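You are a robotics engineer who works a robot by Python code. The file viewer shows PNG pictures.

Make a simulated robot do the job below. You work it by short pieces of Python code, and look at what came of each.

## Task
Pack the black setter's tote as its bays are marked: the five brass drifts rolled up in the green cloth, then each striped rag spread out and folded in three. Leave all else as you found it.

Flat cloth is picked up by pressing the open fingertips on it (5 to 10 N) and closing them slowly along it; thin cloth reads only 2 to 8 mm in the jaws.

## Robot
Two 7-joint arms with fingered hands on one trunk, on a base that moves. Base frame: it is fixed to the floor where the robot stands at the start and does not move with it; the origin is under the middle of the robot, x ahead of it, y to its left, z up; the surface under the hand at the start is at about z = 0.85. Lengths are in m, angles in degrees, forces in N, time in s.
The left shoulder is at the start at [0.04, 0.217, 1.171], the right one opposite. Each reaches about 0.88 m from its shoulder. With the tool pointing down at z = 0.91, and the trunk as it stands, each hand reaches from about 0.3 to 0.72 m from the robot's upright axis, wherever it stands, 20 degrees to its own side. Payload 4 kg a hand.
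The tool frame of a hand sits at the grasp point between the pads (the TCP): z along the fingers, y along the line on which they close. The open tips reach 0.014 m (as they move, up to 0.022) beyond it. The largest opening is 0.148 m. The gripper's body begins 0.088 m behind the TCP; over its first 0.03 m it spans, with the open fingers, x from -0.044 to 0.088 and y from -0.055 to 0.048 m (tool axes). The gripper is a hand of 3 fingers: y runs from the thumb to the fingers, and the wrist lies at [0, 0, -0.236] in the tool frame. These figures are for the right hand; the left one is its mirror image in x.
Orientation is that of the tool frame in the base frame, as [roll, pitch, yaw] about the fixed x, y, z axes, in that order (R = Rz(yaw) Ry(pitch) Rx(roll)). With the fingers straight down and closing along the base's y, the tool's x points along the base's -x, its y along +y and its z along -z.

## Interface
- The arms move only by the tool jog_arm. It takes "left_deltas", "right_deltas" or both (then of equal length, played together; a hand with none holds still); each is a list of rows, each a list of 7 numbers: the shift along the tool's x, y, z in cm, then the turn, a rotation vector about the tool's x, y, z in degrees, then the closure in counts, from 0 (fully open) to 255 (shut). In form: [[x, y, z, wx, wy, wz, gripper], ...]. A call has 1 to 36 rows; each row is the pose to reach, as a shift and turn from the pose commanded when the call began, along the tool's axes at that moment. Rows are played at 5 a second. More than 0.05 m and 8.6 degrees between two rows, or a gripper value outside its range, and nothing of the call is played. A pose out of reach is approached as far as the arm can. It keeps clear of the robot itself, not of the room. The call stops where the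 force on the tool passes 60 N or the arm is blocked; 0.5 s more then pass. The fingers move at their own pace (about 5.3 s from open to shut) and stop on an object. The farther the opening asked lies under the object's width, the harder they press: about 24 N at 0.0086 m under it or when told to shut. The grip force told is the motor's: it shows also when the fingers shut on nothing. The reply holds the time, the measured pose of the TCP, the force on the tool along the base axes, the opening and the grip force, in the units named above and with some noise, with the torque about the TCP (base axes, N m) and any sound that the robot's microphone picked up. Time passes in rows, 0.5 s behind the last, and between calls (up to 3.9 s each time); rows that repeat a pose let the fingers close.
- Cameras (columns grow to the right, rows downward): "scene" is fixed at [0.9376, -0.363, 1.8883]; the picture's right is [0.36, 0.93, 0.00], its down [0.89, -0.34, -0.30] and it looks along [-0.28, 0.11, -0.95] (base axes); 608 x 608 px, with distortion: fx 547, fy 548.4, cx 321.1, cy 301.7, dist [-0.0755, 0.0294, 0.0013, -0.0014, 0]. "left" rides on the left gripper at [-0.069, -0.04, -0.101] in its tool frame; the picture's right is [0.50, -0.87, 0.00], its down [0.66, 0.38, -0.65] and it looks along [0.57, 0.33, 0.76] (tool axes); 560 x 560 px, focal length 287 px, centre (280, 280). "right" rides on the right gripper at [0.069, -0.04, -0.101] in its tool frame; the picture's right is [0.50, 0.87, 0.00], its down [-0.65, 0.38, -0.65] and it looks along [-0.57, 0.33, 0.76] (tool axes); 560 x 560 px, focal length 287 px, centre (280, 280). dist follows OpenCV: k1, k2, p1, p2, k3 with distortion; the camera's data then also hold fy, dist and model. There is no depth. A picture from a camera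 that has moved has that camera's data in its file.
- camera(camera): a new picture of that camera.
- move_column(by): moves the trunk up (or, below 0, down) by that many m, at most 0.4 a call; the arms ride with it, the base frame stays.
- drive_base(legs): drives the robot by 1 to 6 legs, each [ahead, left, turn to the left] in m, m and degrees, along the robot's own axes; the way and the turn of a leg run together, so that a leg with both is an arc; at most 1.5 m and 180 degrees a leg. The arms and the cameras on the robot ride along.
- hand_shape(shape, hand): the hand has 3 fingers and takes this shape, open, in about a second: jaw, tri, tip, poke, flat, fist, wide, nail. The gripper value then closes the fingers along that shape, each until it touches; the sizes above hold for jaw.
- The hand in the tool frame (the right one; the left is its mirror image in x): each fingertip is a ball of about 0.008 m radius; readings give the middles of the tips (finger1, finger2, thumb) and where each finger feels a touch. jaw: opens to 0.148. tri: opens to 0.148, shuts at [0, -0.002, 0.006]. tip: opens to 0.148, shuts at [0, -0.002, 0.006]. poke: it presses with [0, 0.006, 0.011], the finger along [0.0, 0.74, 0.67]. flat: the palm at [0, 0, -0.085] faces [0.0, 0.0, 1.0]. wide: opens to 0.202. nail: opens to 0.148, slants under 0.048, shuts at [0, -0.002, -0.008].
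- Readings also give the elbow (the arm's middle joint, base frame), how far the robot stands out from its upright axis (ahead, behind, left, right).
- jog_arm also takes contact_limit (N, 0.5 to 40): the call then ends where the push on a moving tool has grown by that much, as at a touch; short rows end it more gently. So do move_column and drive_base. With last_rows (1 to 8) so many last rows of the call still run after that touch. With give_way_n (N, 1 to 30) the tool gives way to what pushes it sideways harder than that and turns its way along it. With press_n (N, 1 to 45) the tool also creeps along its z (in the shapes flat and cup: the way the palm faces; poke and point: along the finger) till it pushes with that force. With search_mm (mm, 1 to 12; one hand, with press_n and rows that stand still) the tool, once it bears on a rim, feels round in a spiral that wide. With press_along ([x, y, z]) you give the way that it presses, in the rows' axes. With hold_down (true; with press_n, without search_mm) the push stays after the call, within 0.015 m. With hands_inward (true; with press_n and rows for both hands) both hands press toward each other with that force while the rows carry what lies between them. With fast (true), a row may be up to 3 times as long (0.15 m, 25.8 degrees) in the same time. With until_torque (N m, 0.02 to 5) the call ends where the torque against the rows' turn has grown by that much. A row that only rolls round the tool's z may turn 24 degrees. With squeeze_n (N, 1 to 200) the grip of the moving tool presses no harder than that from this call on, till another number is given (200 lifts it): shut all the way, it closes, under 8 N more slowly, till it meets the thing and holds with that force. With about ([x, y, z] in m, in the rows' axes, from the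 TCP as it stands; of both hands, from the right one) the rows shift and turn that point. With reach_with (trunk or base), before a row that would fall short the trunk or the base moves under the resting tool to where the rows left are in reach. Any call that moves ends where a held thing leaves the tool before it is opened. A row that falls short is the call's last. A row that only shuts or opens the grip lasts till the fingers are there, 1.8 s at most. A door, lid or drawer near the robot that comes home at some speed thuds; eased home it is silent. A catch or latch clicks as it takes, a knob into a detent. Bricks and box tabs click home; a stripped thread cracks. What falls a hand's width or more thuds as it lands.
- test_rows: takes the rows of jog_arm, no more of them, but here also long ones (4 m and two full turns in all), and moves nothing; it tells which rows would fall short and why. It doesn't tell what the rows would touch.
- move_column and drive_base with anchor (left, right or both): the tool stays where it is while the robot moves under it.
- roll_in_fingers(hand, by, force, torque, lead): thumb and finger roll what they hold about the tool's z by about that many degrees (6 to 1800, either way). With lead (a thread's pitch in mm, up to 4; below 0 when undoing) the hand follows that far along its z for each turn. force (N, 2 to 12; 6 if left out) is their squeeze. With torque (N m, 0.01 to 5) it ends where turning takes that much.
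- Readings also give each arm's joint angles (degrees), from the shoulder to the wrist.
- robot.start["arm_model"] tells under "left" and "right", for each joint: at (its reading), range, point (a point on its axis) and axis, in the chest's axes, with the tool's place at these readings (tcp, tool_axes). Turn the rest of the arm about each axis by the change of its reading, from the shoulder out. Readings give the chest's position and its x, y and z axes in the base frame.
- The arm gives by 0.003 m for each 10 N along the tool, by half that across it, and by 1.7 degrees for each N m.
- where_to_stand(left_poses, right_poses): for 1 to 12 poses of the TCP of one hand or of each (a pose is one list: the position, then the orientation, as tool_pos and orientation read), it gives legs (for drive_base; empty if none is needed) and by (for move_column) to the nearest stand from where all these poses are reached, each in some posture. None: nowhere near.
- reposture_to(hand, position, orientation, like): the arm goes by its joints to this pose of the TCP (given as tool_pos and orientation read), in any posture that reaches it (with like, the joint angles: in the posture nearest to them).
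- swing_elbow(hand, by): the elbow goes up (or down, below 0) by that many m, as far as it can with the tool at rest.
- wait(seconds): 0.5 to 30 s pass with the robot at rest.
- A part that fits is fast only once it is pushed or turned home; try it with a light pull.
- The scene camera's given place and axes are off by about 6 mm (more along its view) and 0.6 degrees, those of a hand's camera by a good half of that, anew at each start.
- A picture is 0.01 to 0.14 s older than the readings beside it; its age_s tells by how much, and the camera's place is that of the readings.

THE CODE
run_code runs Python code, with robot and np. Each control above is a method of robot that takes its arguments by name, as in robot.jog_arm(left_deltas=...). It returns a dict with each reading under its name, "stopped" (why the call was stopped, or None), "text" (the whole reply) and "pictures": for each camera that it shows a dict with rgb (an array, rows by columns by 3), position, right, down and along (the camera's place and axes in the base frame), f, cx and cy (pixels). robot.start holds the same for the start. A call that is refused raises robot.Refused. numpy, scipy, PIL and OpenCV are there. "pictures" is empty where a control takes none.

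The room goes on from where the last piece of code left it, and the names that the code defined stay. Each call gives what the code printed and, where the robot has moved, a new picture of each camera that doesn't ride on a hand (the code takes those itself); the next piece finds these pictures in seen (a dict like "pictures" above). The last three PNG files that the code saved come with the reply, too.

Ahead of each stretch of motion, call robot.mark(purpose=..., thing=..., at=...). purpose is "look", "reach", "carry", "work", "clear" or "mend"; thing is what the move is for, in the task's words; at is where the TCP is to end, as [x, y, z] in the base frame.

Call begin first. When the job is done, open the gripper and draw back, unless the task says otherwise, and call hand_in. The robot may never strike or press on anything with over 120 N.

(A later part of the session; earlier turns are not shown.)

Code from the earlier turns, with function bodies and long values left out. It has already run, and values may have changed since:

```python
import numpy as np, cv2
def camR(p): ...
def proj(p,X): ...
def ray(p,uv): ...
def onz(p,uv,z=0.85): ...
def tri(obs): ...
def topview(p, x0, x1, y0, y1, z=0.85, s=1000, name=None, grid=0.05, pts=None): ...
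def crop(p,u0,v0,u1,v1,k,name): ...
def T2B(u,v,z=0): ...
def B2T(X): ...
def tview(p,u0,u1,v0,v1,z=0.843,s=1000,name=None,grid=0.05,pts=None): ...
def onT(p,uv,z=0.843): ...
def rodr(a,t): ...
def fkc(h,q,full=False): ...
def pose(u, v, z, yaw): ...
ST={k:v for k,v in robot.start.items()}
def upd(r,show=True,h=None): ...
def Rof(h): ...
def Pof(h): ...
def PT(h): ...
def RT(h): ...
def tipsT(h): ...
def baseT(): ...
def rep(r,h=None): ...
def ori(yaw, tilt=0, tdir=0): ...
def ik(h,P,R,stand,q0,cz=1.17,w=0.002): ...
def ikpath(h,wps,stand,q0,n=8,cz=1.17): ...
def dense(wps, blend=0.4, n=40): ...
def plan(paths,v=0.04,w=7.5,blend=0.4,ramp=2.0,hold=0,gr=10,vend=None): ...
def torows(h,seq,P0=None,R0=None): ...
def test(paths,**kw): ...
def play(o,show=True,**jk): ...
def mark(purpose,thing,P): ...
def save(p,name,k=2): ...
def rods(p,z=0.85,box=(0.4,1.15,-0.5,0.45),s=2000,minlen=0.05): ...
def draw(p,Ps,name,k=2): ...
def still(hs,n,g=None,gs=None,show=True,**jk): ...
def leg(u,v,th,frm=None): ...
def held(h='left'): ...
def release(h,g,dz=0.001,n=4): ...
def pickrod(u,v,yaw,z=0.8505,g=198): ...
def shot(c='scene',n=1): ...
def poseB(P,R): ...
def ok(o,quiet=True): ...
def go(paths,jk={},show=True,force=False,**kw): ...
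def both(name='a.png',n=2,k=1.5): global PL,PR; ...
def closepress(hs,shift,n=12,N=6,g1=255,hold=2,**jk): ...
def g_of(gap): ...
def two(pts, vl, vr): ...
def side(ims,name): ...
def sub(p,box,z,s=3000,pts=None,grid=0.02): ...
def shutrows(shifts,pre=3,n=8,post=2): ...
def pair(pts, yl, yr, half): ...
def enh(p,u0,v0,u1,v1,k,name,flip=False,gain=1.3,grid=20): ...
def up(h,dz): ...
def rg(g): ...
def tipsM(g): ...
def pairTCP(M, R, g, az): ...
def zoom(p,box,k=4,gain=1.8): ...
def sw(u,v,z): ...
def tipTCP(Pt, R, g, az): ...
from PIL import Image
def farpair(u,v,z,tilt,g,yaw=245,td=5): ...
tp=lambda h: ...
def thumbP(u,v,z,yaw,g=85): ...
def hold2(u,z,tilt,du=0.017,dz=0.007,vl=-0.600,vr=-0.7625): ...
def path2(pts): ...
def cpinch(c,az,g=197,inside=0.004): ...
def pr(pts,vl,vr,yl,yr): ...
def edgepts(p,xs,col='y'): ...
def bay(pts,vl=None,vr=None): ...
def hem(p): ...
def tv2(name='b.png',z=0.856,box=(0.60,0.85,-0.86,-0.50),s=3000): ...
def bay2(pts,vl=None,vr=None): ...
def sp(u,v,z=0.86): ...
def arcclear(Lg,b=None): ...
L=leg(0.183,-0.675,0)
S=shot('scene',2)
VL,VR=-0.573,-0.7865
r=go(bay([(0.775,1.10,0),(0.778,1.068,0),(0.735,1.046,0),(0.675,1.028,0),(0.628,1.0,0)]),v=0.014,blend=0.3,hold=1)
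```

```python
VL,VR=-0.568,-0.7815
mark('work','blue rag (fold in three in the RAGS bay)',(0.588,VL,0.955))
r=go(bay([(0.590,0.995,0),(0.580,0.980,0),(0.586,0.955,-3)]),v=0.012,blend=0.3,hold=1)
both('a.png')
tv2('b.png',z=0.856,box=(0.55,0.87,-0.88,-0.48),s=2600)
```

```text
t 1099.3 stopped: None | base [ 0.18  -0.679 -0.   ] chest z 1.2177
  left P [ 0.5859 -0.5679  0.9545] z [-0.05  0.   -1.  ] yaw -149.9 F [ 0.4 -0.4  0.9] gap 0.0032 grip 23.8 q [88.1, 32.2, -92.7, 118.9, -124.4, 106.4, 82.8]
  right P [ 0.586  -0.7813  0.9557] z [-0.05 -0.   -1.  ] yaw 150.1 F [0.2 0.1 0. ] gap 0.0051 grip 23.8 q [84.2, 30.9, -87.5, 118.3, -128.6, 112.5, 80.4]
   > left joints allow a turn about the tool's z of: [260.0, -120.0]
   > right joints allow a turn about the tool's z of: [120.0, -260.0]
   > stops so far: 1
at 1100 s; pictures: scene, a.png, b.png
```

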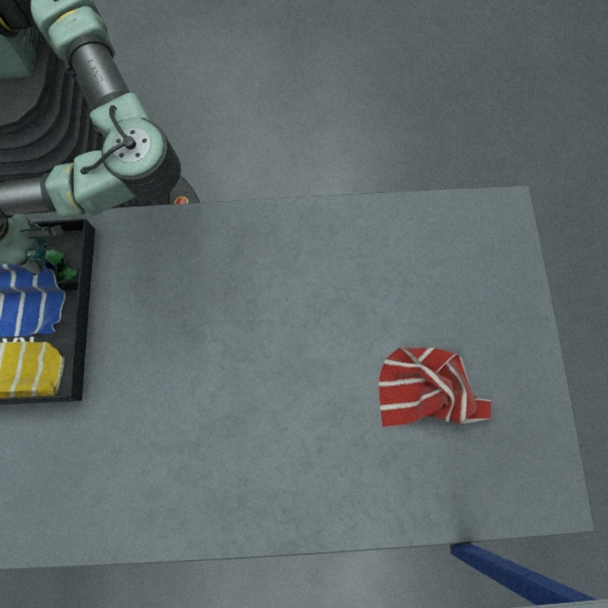

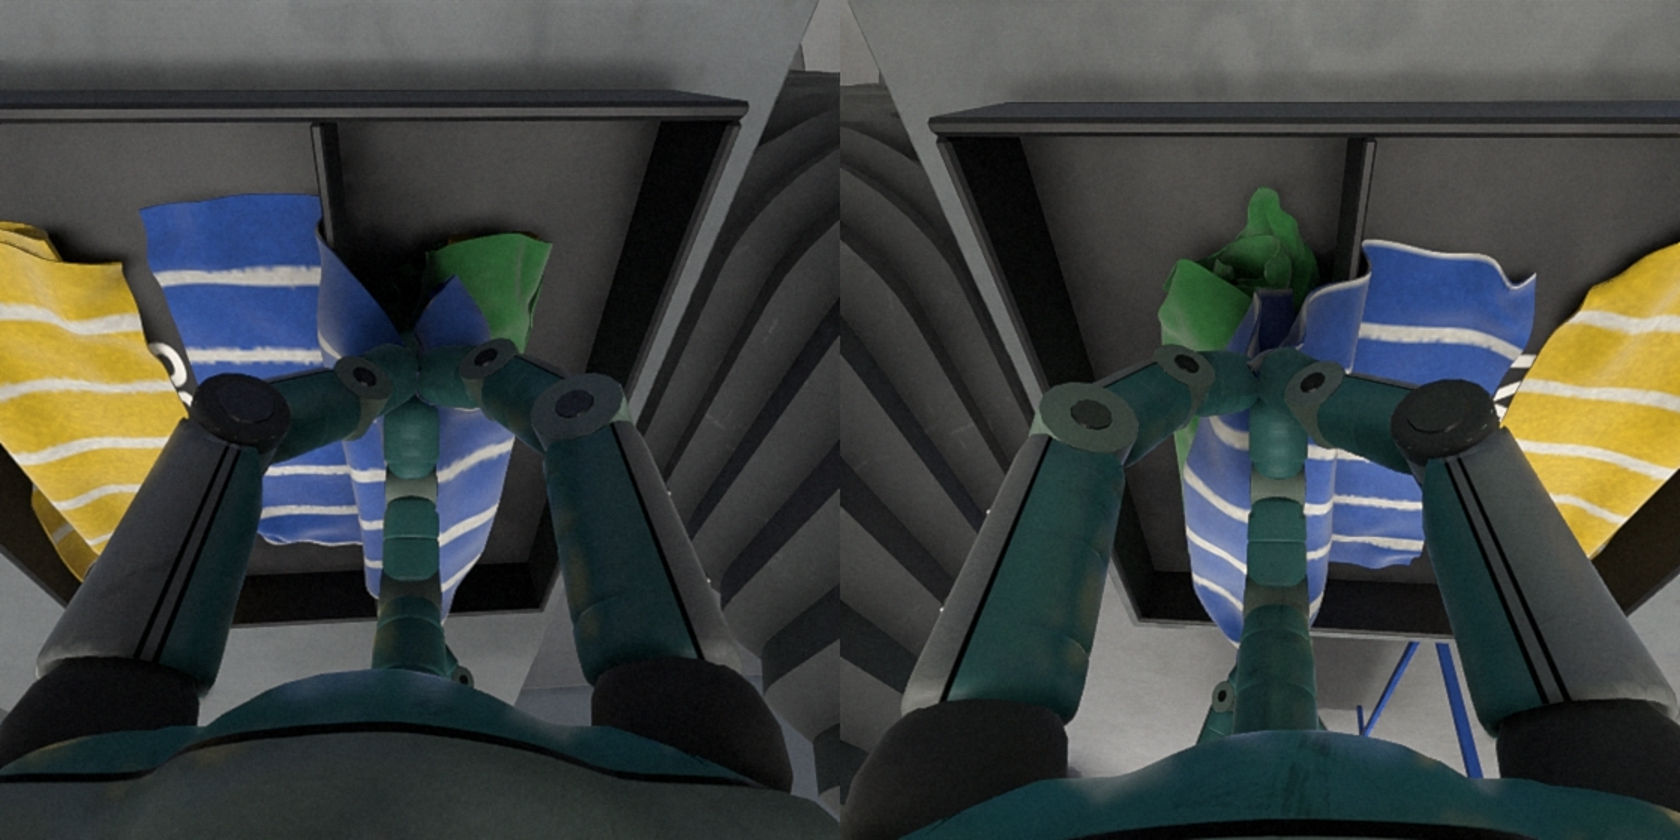

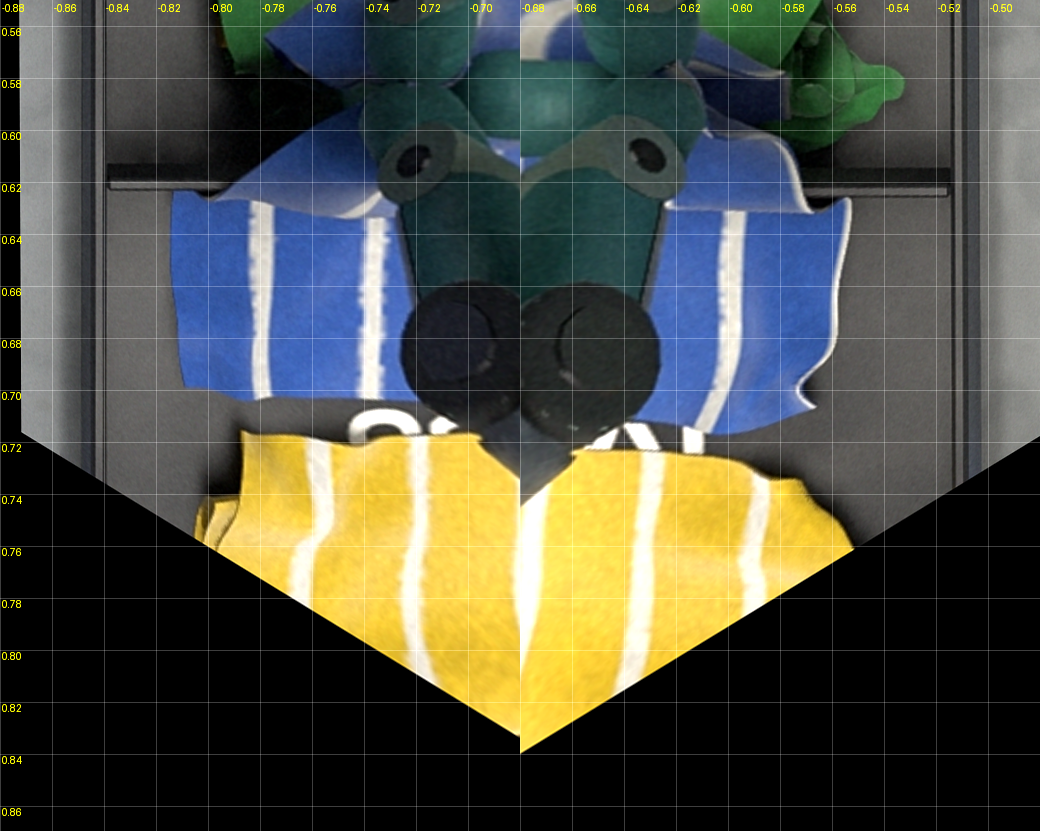

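```python
mark('work','blue rag (fold in three in the RAGS bay)',(0.708,VL,0.888))
o=plan(bay([(0.617,0.951,-8),(0.652,0.935,-16),(0.684,0.912,-24),(0.706,0.889,-30)]),v=0.010,w=4,blend=0.4,hold=1);print(ok(o,False))
r=play(o)
both('a.png')
tv2('b.png',z=0.862,box=(0.55,0.87,-0.88,-0.48),s=2600)
S=shot('scene',2)
Image.fromarray(S['rgb'][200:420,0:150]).resize((750,1100),Image.BICUBIC).save('c.png')
```

```text
18 rows; every row is in reach
True
t 1105.0 stopped: None | base [ 0.18  -0.679 -0.   ] chest z 1.2177
  left P [ 0.7062 -0.5681  0.8893] z [-0.5   0.   -0.87] yaw -146.1 F [ 0.3 -0.9  1.6] gap 0.0034 grip 24.3 q [84.3, 9.0, -106.7, 45.9, -105.9, 120.6, 24.0]
  right P [ 0.7063 -0.7822  0.8892] z [-0.5   0.   -0.87] yaw 146.2 F [0.3 1.  0.4] gap 0.0049 grip 23.7 q [82.7, 8.6, -102.5, 45.2, -110.7, 123.3, 23.4]
   > left joints allow a turn about the tool's z of: [190.0, -170.0]
   > right joints allow a turn about the tool's z of: [170.0, -190.0]
   > stops so far: 1
at 1105 s; pictures: scene, a.png, b.png, c.png
```

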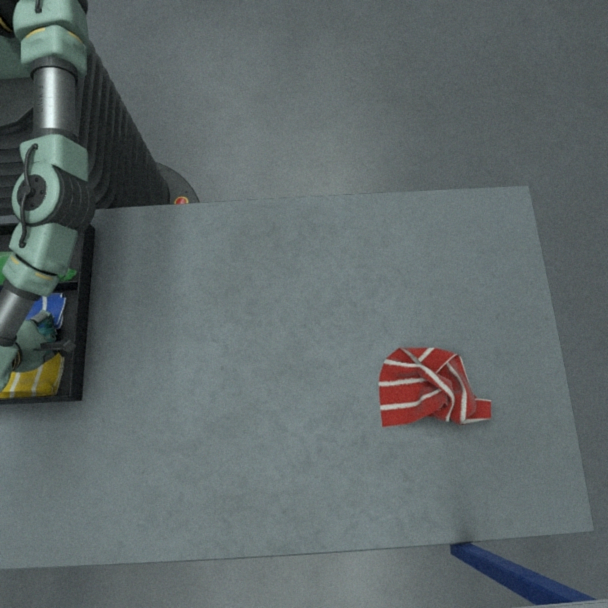

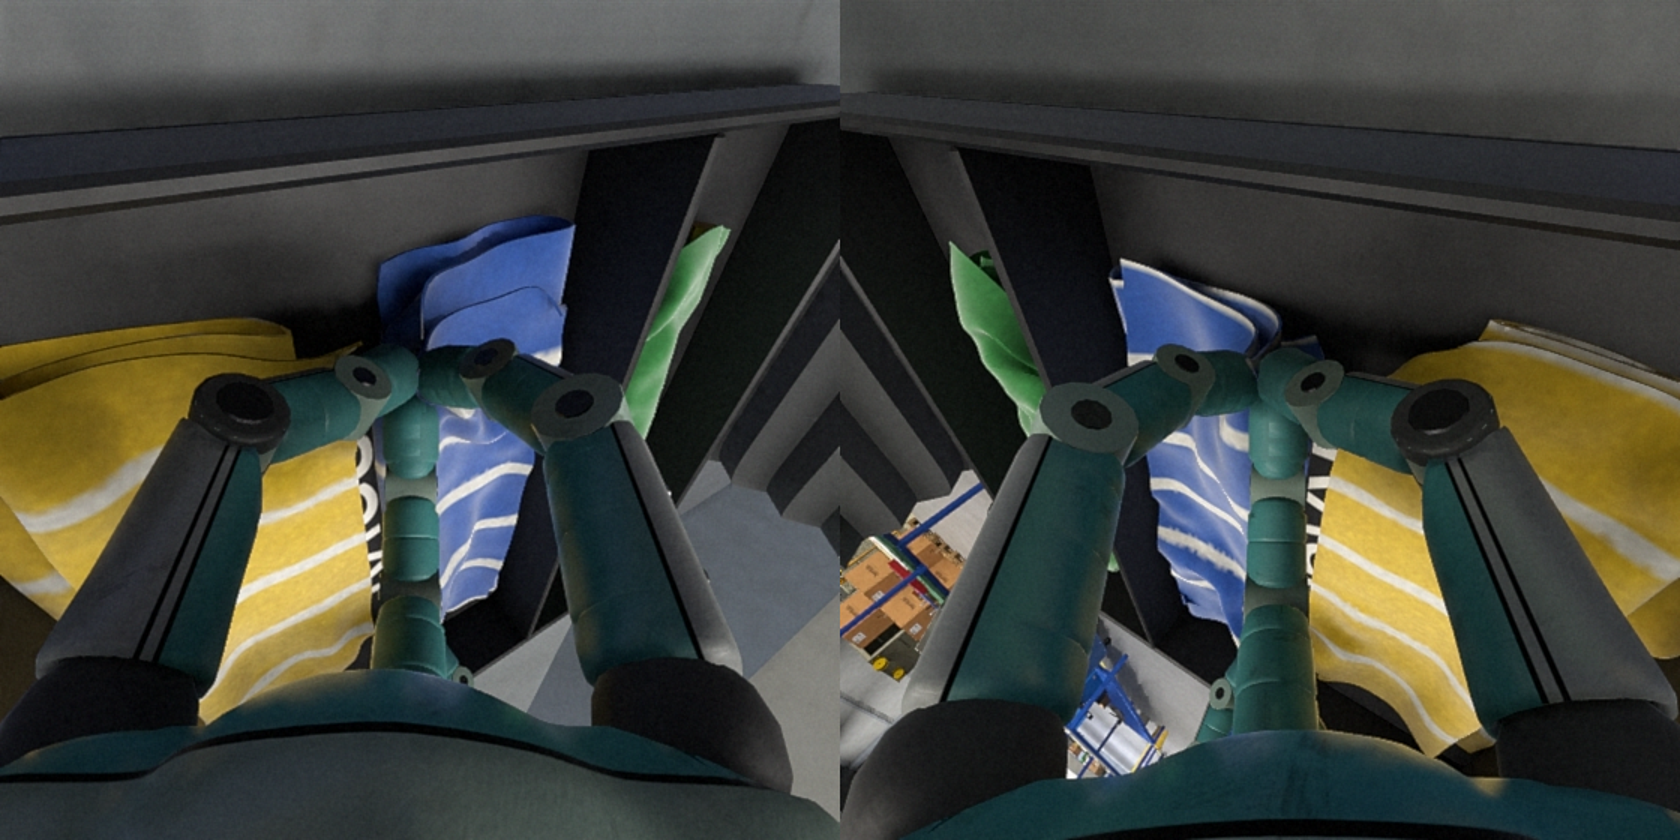

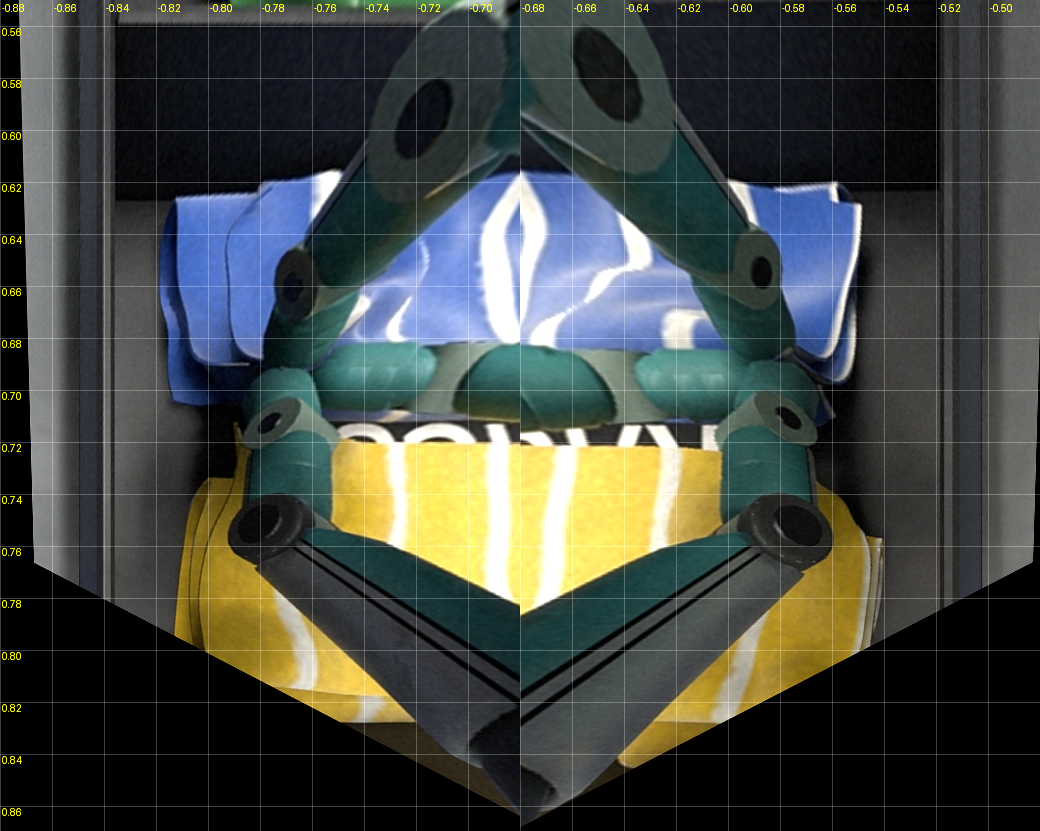

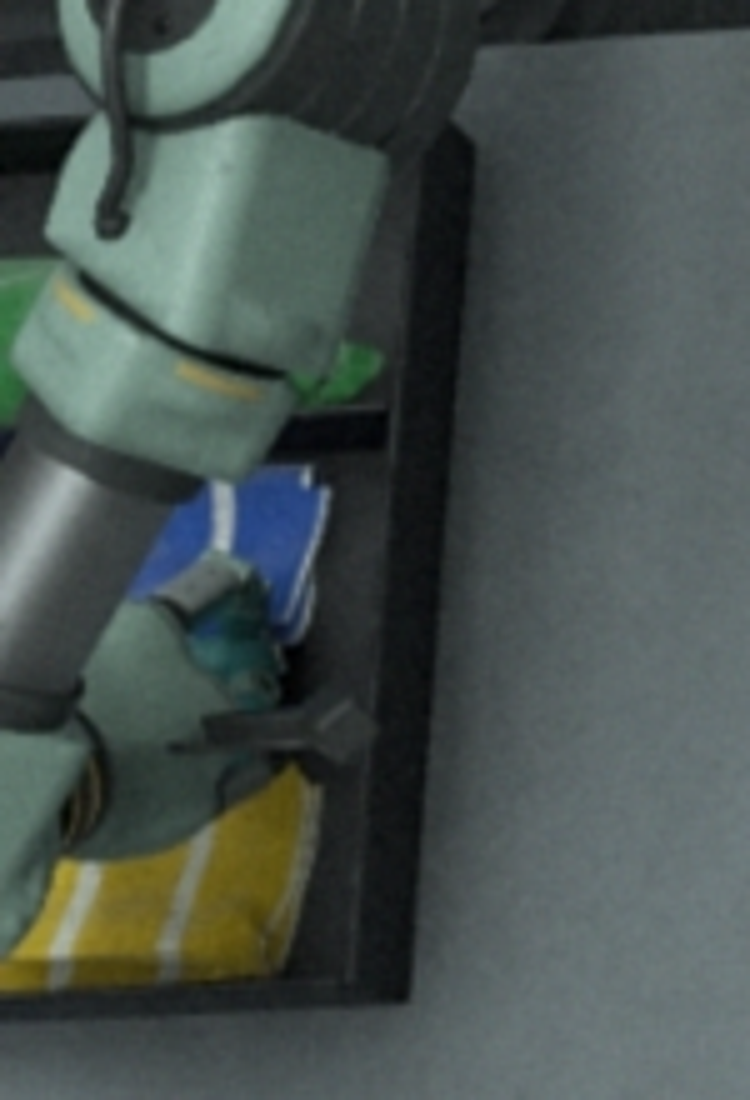

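```python
r=go(bay([(0.717,0.886,-31)]),v=0.006,w=4,hold=1)
mark('clear','blue rag',(0.72,VL,0.985))
paths=pr([(0.719,0.891,-29,208),(0.728,0.915,-22,204),(0.715,0.985,-3,200)],VL-0.002,VR+0.002,210,150)
r=go(paths,v=0.016,w=5,gr=7,blend=0.2,hold=1)
both('a.png')
tv2('b.png',z=0.862,box=(0.55,0.87,-0.88,-0.48),s=2600)
S=shot('scene',2)
Image.fromarray(S['rgb'][200:420,0:150]).resize((750,1100),Image.BICUBIC).save('c.png')
```

```text
t 1107.0 stopped: None | base [ 0.18  -0.679 -0.   ] chest z 1.2177
  left P [ 0.7164 -0.5671  0.8859] z [-0.51 -0.   -0.86] yaw -146.0 F [ 0.1 -0.3  1.2] gap 0.0034 grip 24.2 q [83.5, 5.1, -109.4, 36.1, -105.5, 123.9, 16.0]
  right P [ 0.7171 -0.7812  0.8856] z [-0.51 -0.   -0.86] yaw 146.4 F [-0.3  1.   0.3] gap 0.0049 grip 24.4 q [82.4, 4.1, -105.5, 34.9, -110.5, 126.1, 15.3]
   > left joints allow a turn about the tool's z of: [180.0, -160.0]
   > right joints allow a turn about the tool's z of: [160.0, -180.0]
   > stops so far: 1
t 1111.3 stopped: None | base [ 0.18  -0.679 -0.   ] chest z 1.2177
  left P [ 0.7132 -0.5695  0.985 ] z [-0.06 -0.   -1.  ] yaw -150.4 F [-0.1  0.2  0.5] gap 0.0298 grip 0.0 q [94.8, 24.6, -96.7, 87.5, -115.8, 104.9, 58.7]
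  right P [ 0.7145 -0.7792  0.985 ] z [-0.05 -0.   -1.  ] yaw 149.9 F [-0.3 -0.4 -0.7] gap 0.0325 grip 0.0 q [92.1, 23.6, -92.4, 86.9, -120.8, 109.4, 58.2]
   > left joints allow a turn about the tool's z of: [230.0, -140.0]
   > right joints allow a turn about the tool's z of: [140.0, -230.0]
   > stops so far: 1
at 1111 s; pictures: scene, a.png, b.png, c.png
```

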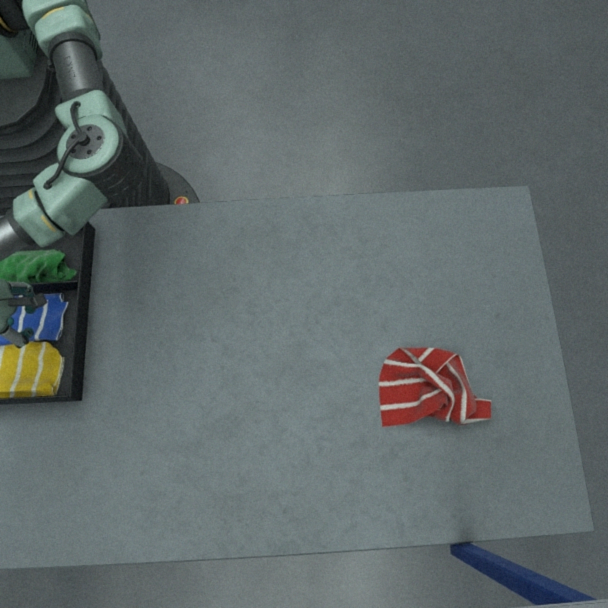

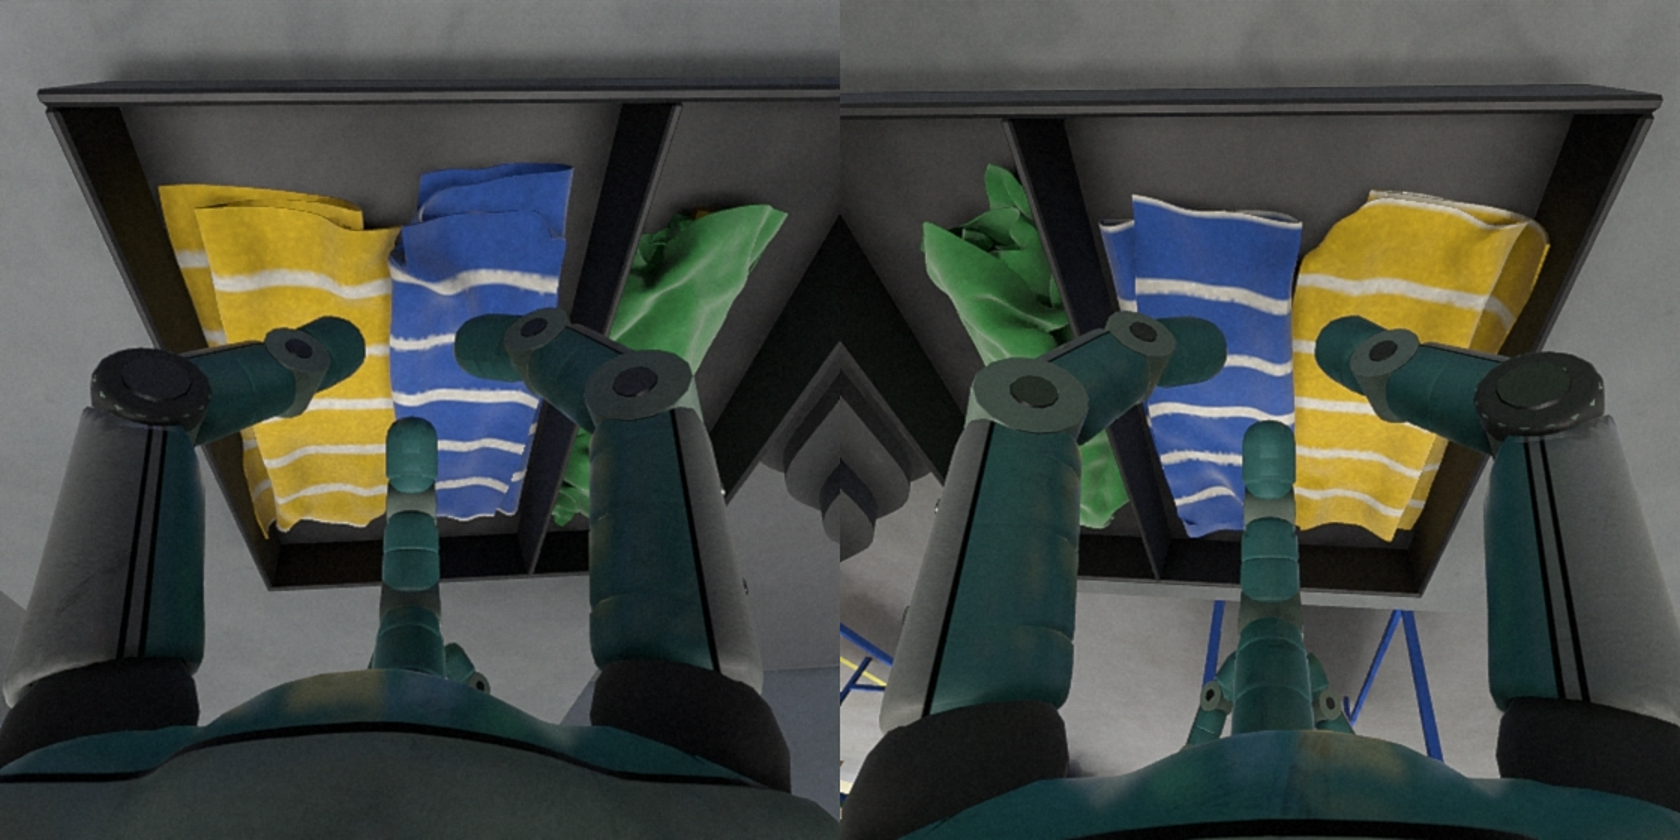

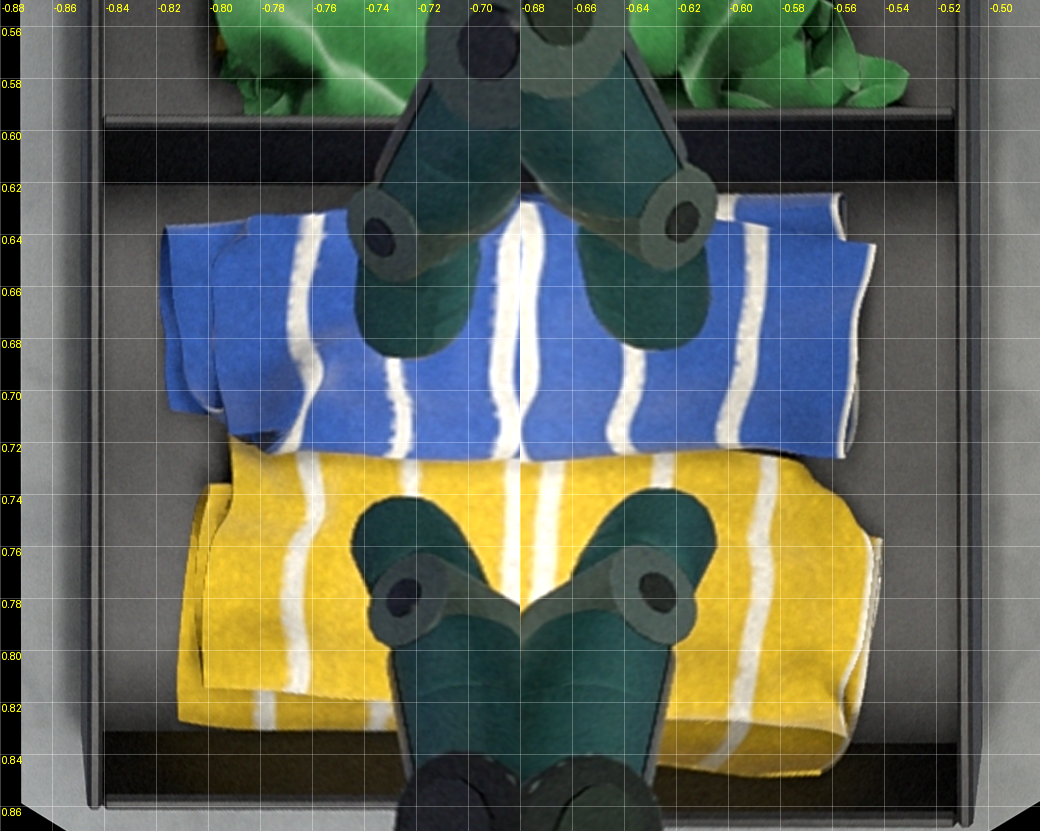

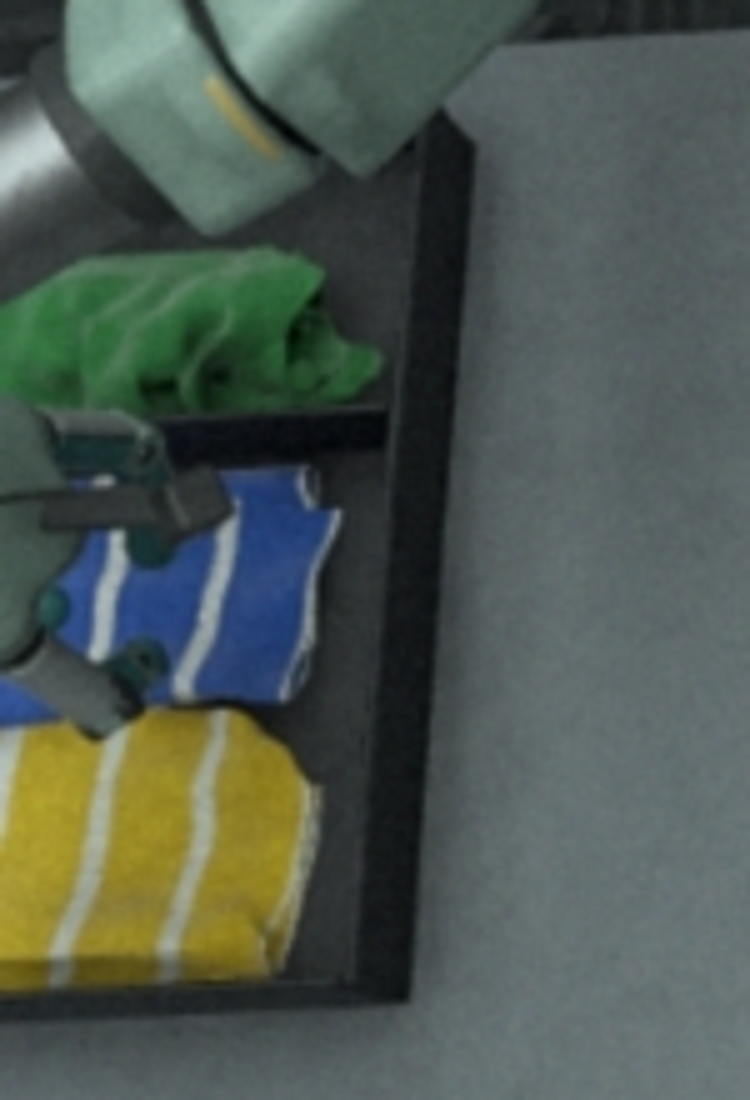

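```python
S=shot('scene',6)
tview(S,0.74,0.96,0.02,0.30,z=0.856,s=4500,name='b.png',grid=0.02)
```

```text
at 1111 s; pictures: b.png
```

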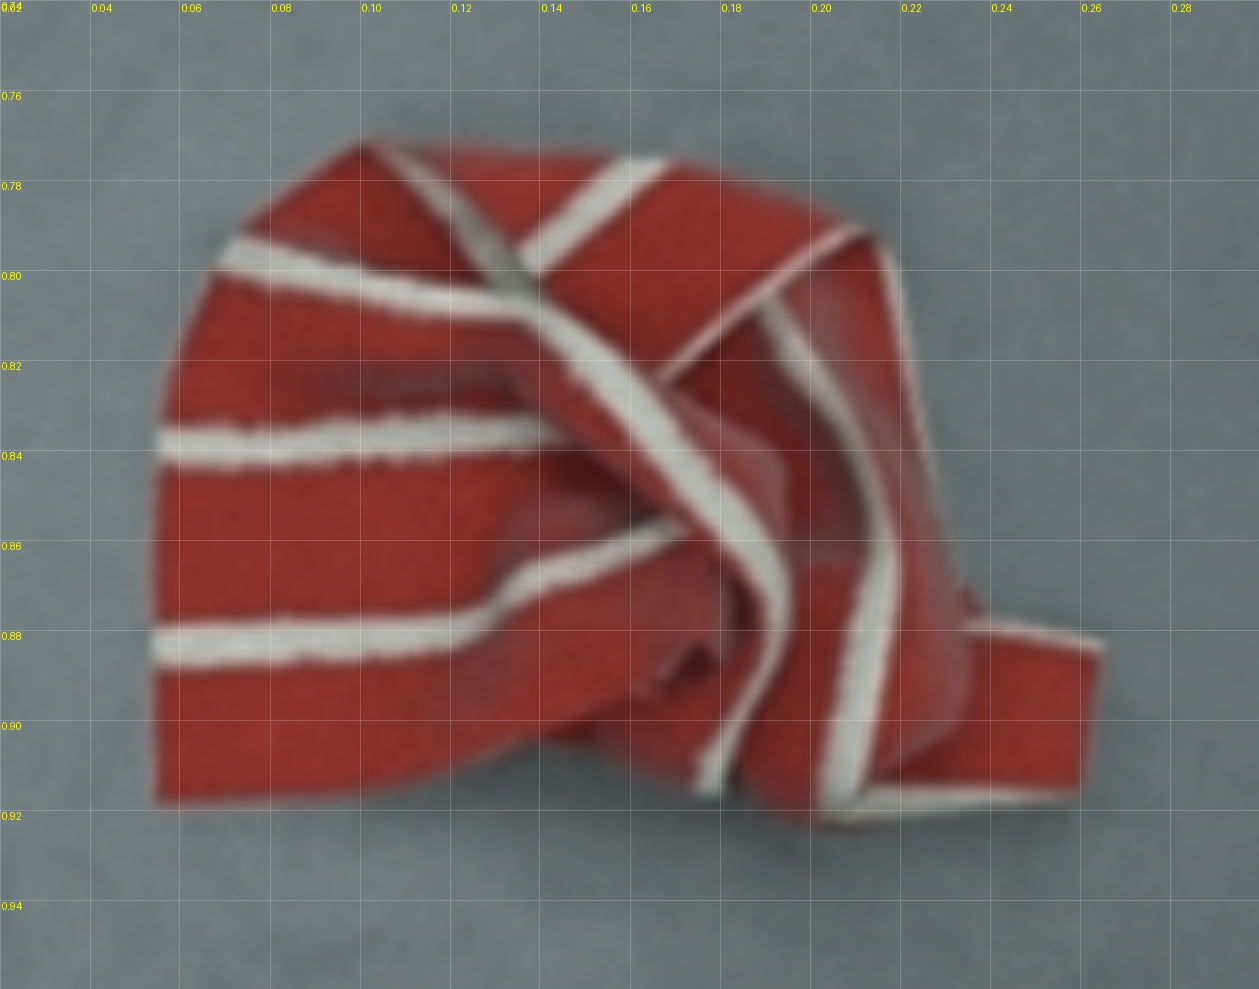

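```python
b0=baseT()
for mid in [(0.14,0.02,0),(0.135,0.0,4),(0.12,0.12,14)]:
    L1=leg(*mid);L2=leg(0.166,0.225,18,frm=np.array(mid))
    print(mid,arcclear(L1).min(),arcclear(L2,np.array(mid)))
def pose(P,R):
    from scipy.spatial.transform import Rotation as Ro
    Rb=np.stack([T2B(*R[:,k])-T2B(0,0,0) for k in range(3)],1)
    return [float(x) for x in T2B(*P)]+[float(x) for x in Ro.from_matrix(Rb).as_euler('xyz',degrees=True)]
print(pose(PT('right'),RT('right')),ST['right_tool_pos'] if 'right_tool_pos' in ST else ST.keys())
for th,u in ((15,0.172),(18,0.166),(22,0.161)):
    a=np.radians(th);sh=np.array([u+0.035*np.cos(a)+0.218*np.sin(a),0.225+0.035*np.sin(a)-0.218*np.cos(a)])
    print(th,sh,np.linalg.norm(sh-[0.895,0.078]),0.434-u-0.21*np.cos(a)-0.16*np.sin(a))
```

```text
(0.14, 0.02, 0) 0.044 [0.084 0.074 0.064 0.055 0.047 0.04  0.034 0.029 0.025 0.021 0.019]
(0.135, 0.0, 4) 0.044 [0.078 0.069 0.061 0.053 0.046 0.04  0.034 0.029 0.025 0.022 0.019]
(0.12, 0.12, 14) 0.03 [0.072 0.066 0.06  0.055 0.049 0.044 0.039 0.034 0.029 0.024 0.019]
[0.4454, -0.9588, 0.985, 177.4, -1.699999999999996, -137.6] [0.4454, -0.9588, 0.985]
15 [0.26222996 0.02348684] 0.6351138590028711 0.017744529262892356
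18 [0.26665268 0.02848527] 0.6302952157862828 0.018835412478026205
22 [0.27511567 0.03598515] 0.6213065486057424 0.01835433559442875
at 1111 s; pictures: none, as the robot has not moved
```

```python
mark('reach','red rag (free corner)',(0.895,0.078,0.90))
L1=leg(0.125,0.06,5);print(arcclear(L1))
r=robot.drive_base(legs=[L1]);upd(r,False);print(baseT(),r['stopped'])
assert not r['stopped']
L2=leg(0.162,0.235,20);c=arcclear(L2);print(c);assert c.min()>0.015
r=robot.drive_base(legs=[L2]);upd(r)
assert not r['stopped']
K=np.array([0.895,0.078,0.870])
for y in (255,135):
    o=plan({'right':[((0.84,0.13,0.975),ori((y+170)/2),196),(K+[0,0,0.05],ori(y),194),(K,ori(y),194)]},v=0.025);print(y,ok(o,False))
```

```text
[0.044 0.045 0.047 0.049 0.053 0.056 0.061 0.066 0.072 0.079 0.086]
[0.12930221 0.05308182 4.8       ] None
[0.082 0.073 0.064 0.057 0.049 0.043 0.037 0.032 0.027 0.023 0.02 ]
t 1118.4 stopped: None | base [ 0.161  0.234 20.   ] chest z 1.2177
  left P [0.6231 0.5187 0.9852] z [-0.05 -0.02 -1.  ] yaw -130.6 F [0.  0.3 0.7] gap 0.0299 grip 0.1 q [94.7, 24.6, -96.7, 87.5, -115.8, 104.9, 58.7]
  right P [0.6954 0.3218 0.9851] z [-0.05 -0.02 -1.  ] yaw 169.7 F [ 0.6  0.1 -0.3] gap 0.0326 grip 0.1 q [92.1, 23.5, -92.4, 86.9, -120.8, 109.4, 58.2]
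   > stops so far: 1
20 rows; every row is in reach
255 True
18 rows; every row is in reach
135 True
at 1118 s; pictures: scene
```

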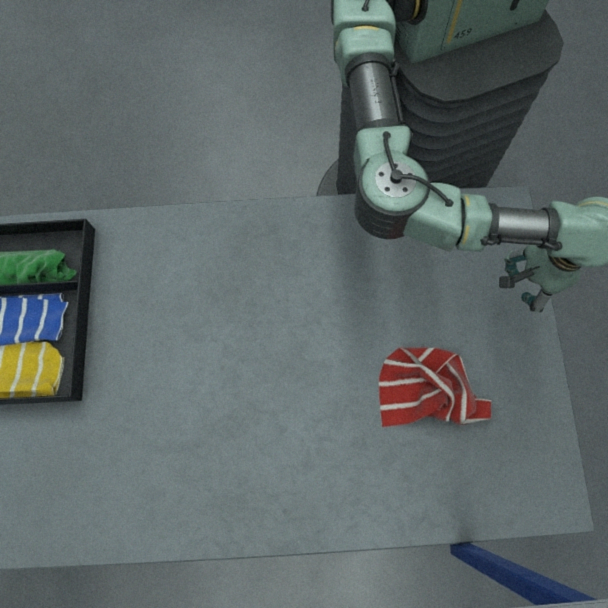

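```python
r=go({'right':[((0.84,0.14,0.98),ori(225),196),(K+[0,0,0.065],ori(255),194)]},v=0.028,hold=1)
PR=shot('right',3)
Image.fromarray(PR['rgb']).resize((1120,1120),Image.BICUBIC).save('a.png')
Image.fromarray(np.clip(sub(PR,(0.74,0.96,0.02,0.28),0.853,s=4000)*1.2,0,255).astype(np.uint8)).save('b.png')
```

```text
t 1122.7 stopped: None | base [ 0.161  0.234 20.   ] chest z 1.2177
  right P [0.8958 0.0788 0.9354] z [ 0.  0. -1.] yaw -105.1 F [0.6 0.1 0. ] gap 0.0351 grip 0.1 q [91.4, 35.6, -106.4, 44.4, -106.7, 95.2, -76.0]
   > right joints allow a turn about the tool's z of: [260.0, -90.0]
   > stops so far: 1
at 1123 s; pictures: scene, a.png, b.png
```

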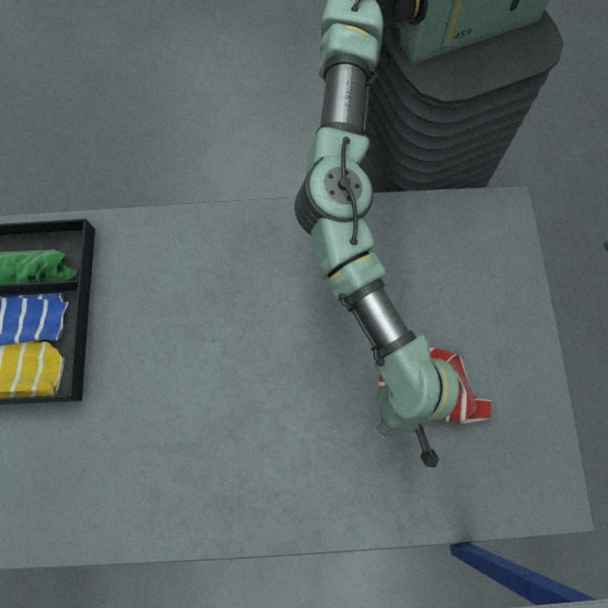

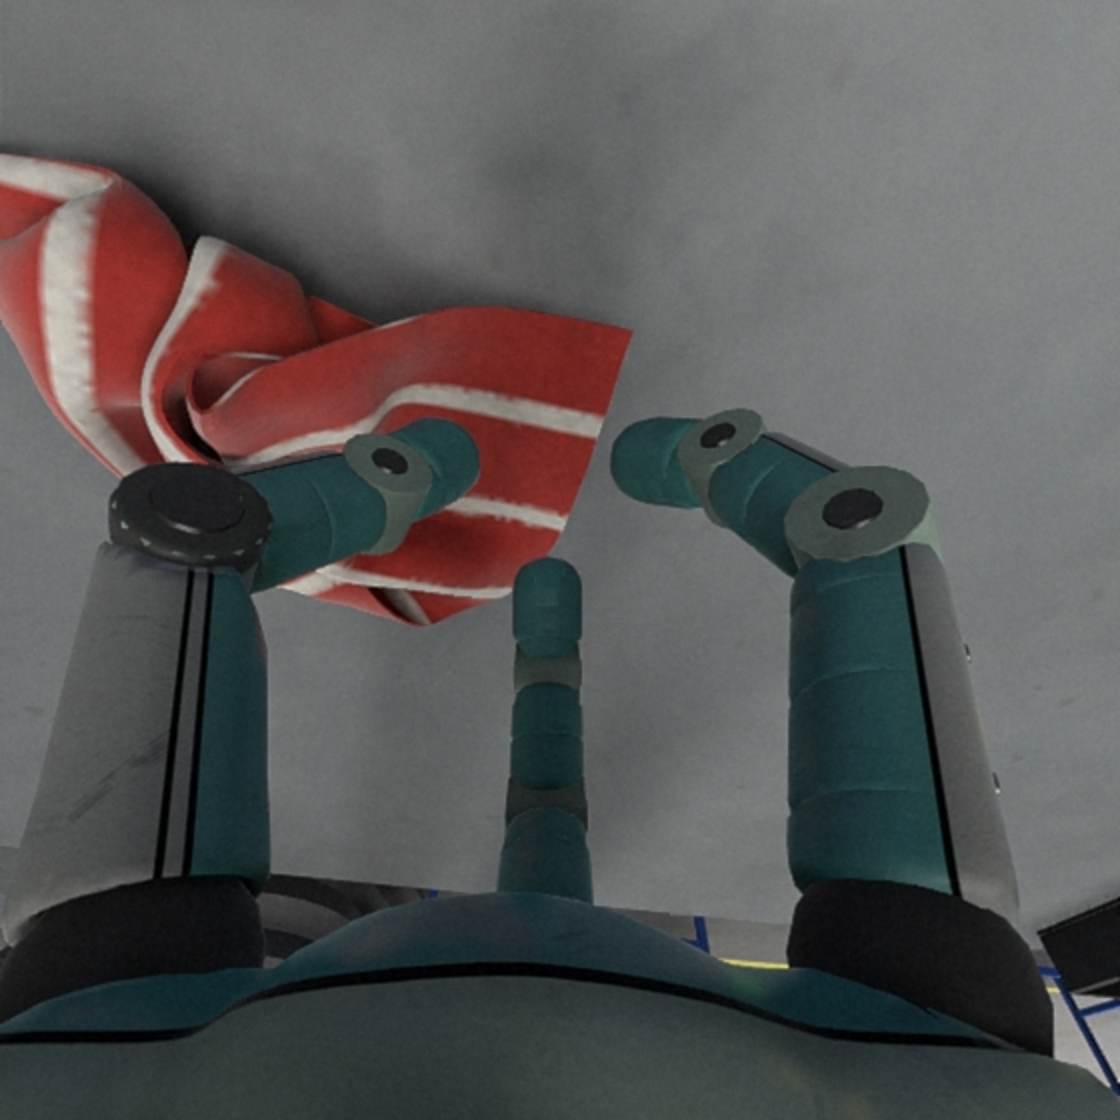

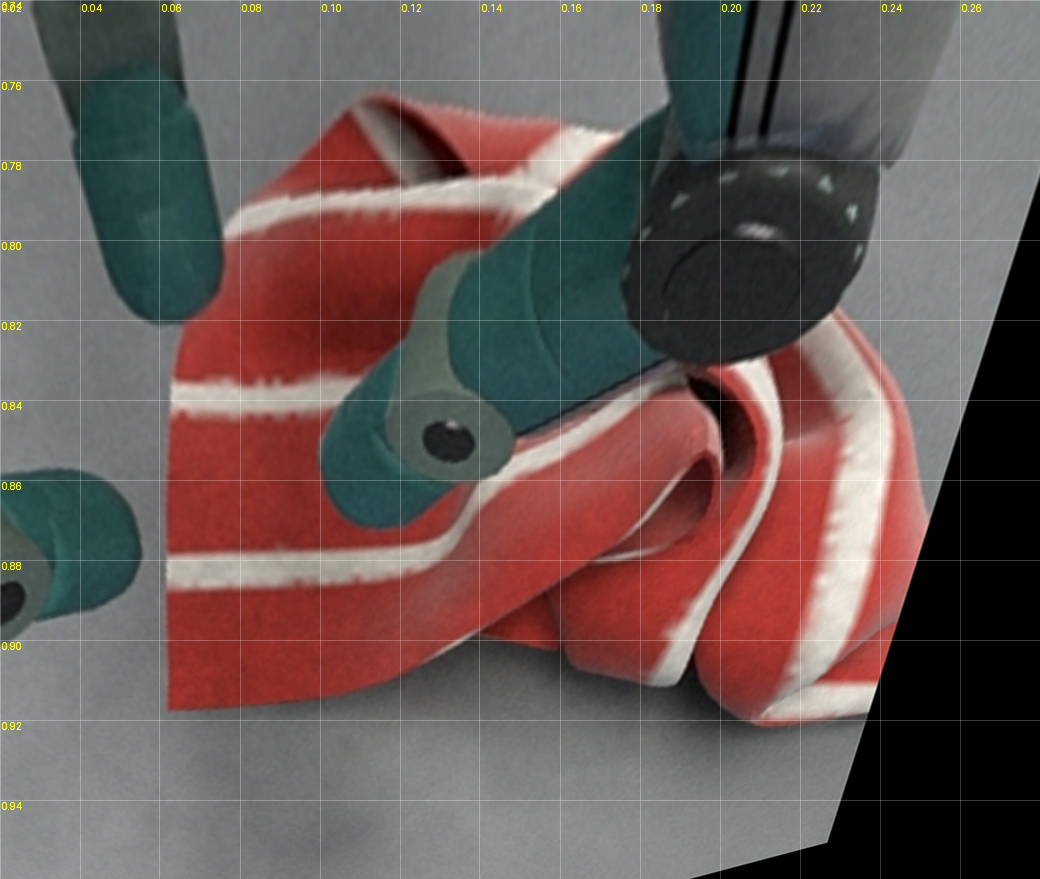

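```python
K=np.array([0.8925,0.0865,0.870])
mark('reach','red rag (free corner)',K)
r=go({'right':[(K+[0,0,0.025],ori(255),194),(K,ori(255),194)]},v=0.018)
mark('work','red rag (pinch the corner)',K)
r=play(shutrows({'right':[0,0,0]},pre=3,n=8),press_n=7.5)
PR=shot('right',2)
Image.fromarray(PR['rgb']).resize((1120,1120),Image.BICUBIC).save('a.png')
```

```text
t 1124.3 stopped: None | base [ 0.161  0.234 20.   ] chest z 1.2177
  right P [0.8921 0.0862 0.8694] z [-0. -0. -1.] yaw -104.7 F [ 0.6 -0.2 -0.1] gap 0.0351 grip 0.1 q [84.1, 32.9, -104.8, 40.3, -105.7, 88.9, -74.8]
   > right joints allow a turn about the tool's z of: [250.0, -90.0]
   > stops so far: 1
t 1128.8 stopped: None | base [ 0.161  0.234 20.   ] chest z 1.2178
  right P [0.8933 0.0875 0.8649] z [ 0. -0. -1.] yaw -104.6 F [ 1.5 -0.1  8.8] gap 0.0032 grip 24.5 q [83.4, 32.1, -104.5, 38.7, -105.4, 88.2, -75.3]
   > left_mean force: [0.19, 0.25, 0.74]
   > right_mean force: [0.53, -0.27, 6.71]
   > right joints allow a turn about the tool's z of: [250.0, -90.0]
   > stops so far: 1
at 1129 s; pictures: scene, a.png
```

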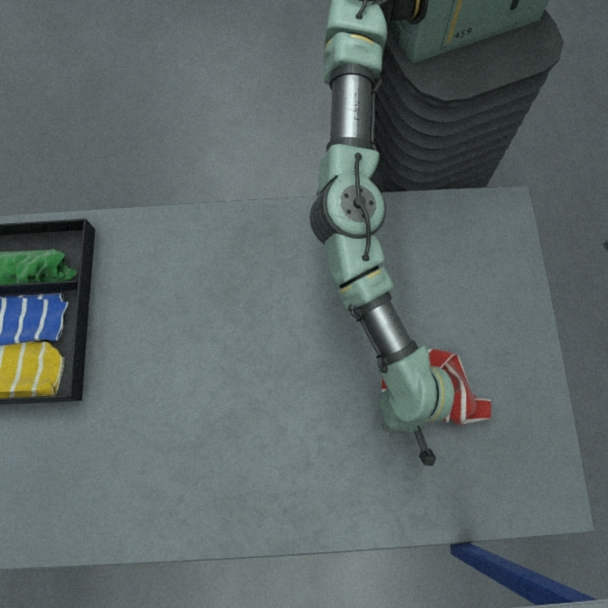

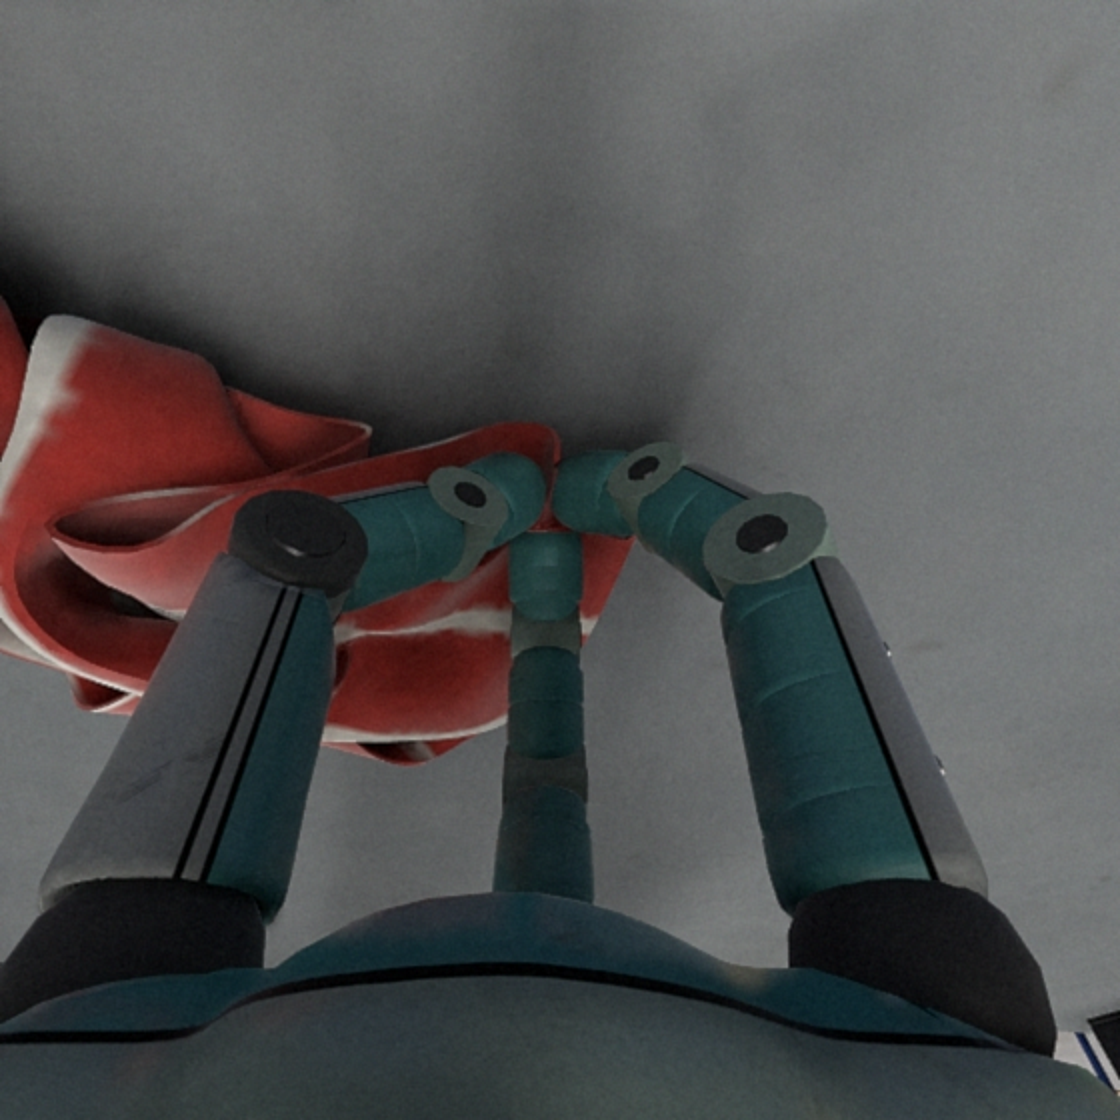

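```python
mark('work','red rag (spread out)',(0.80,-0.15,0.95))
r=go({'right':[((0.892,0.075,0.905),ori(255),255),((0.875,-0.03,0.95),ori(242),255),((0.80,-0.15,0.955),ori(220),255)]},v=0.02,hold=1)
S=shot('scene',3)
tview(S,0.62,1.0,-0.25,0.30,z=0.856,s=2300,name='b.png',grid=0.05)
PR=shot('right',2)
Image.fromarray(PR['rgb']).resize((1120,1120),Image.BICUBIC).save('a.png')
```

```text
t 1132.5 stopped: None | base [ 0.161  0.234 20.   ] chest z 1.2177
  right P [ 0.7978 -0.1509  0.9503] z [-0.    0.01 -1.  ] yaw -140.1 F [ 0.3  0.5 -0.3] gap 0.003 grip 24.3 q [97.9, 71.0, -107.6, 72.3, -113.7, 97.0, -49.0]
   > right joints allow a turn about the tool's z of: [220.0, -120.0]
   > stops so far: 1
at 1133 s; pictures: scene, b.png, a.png
```

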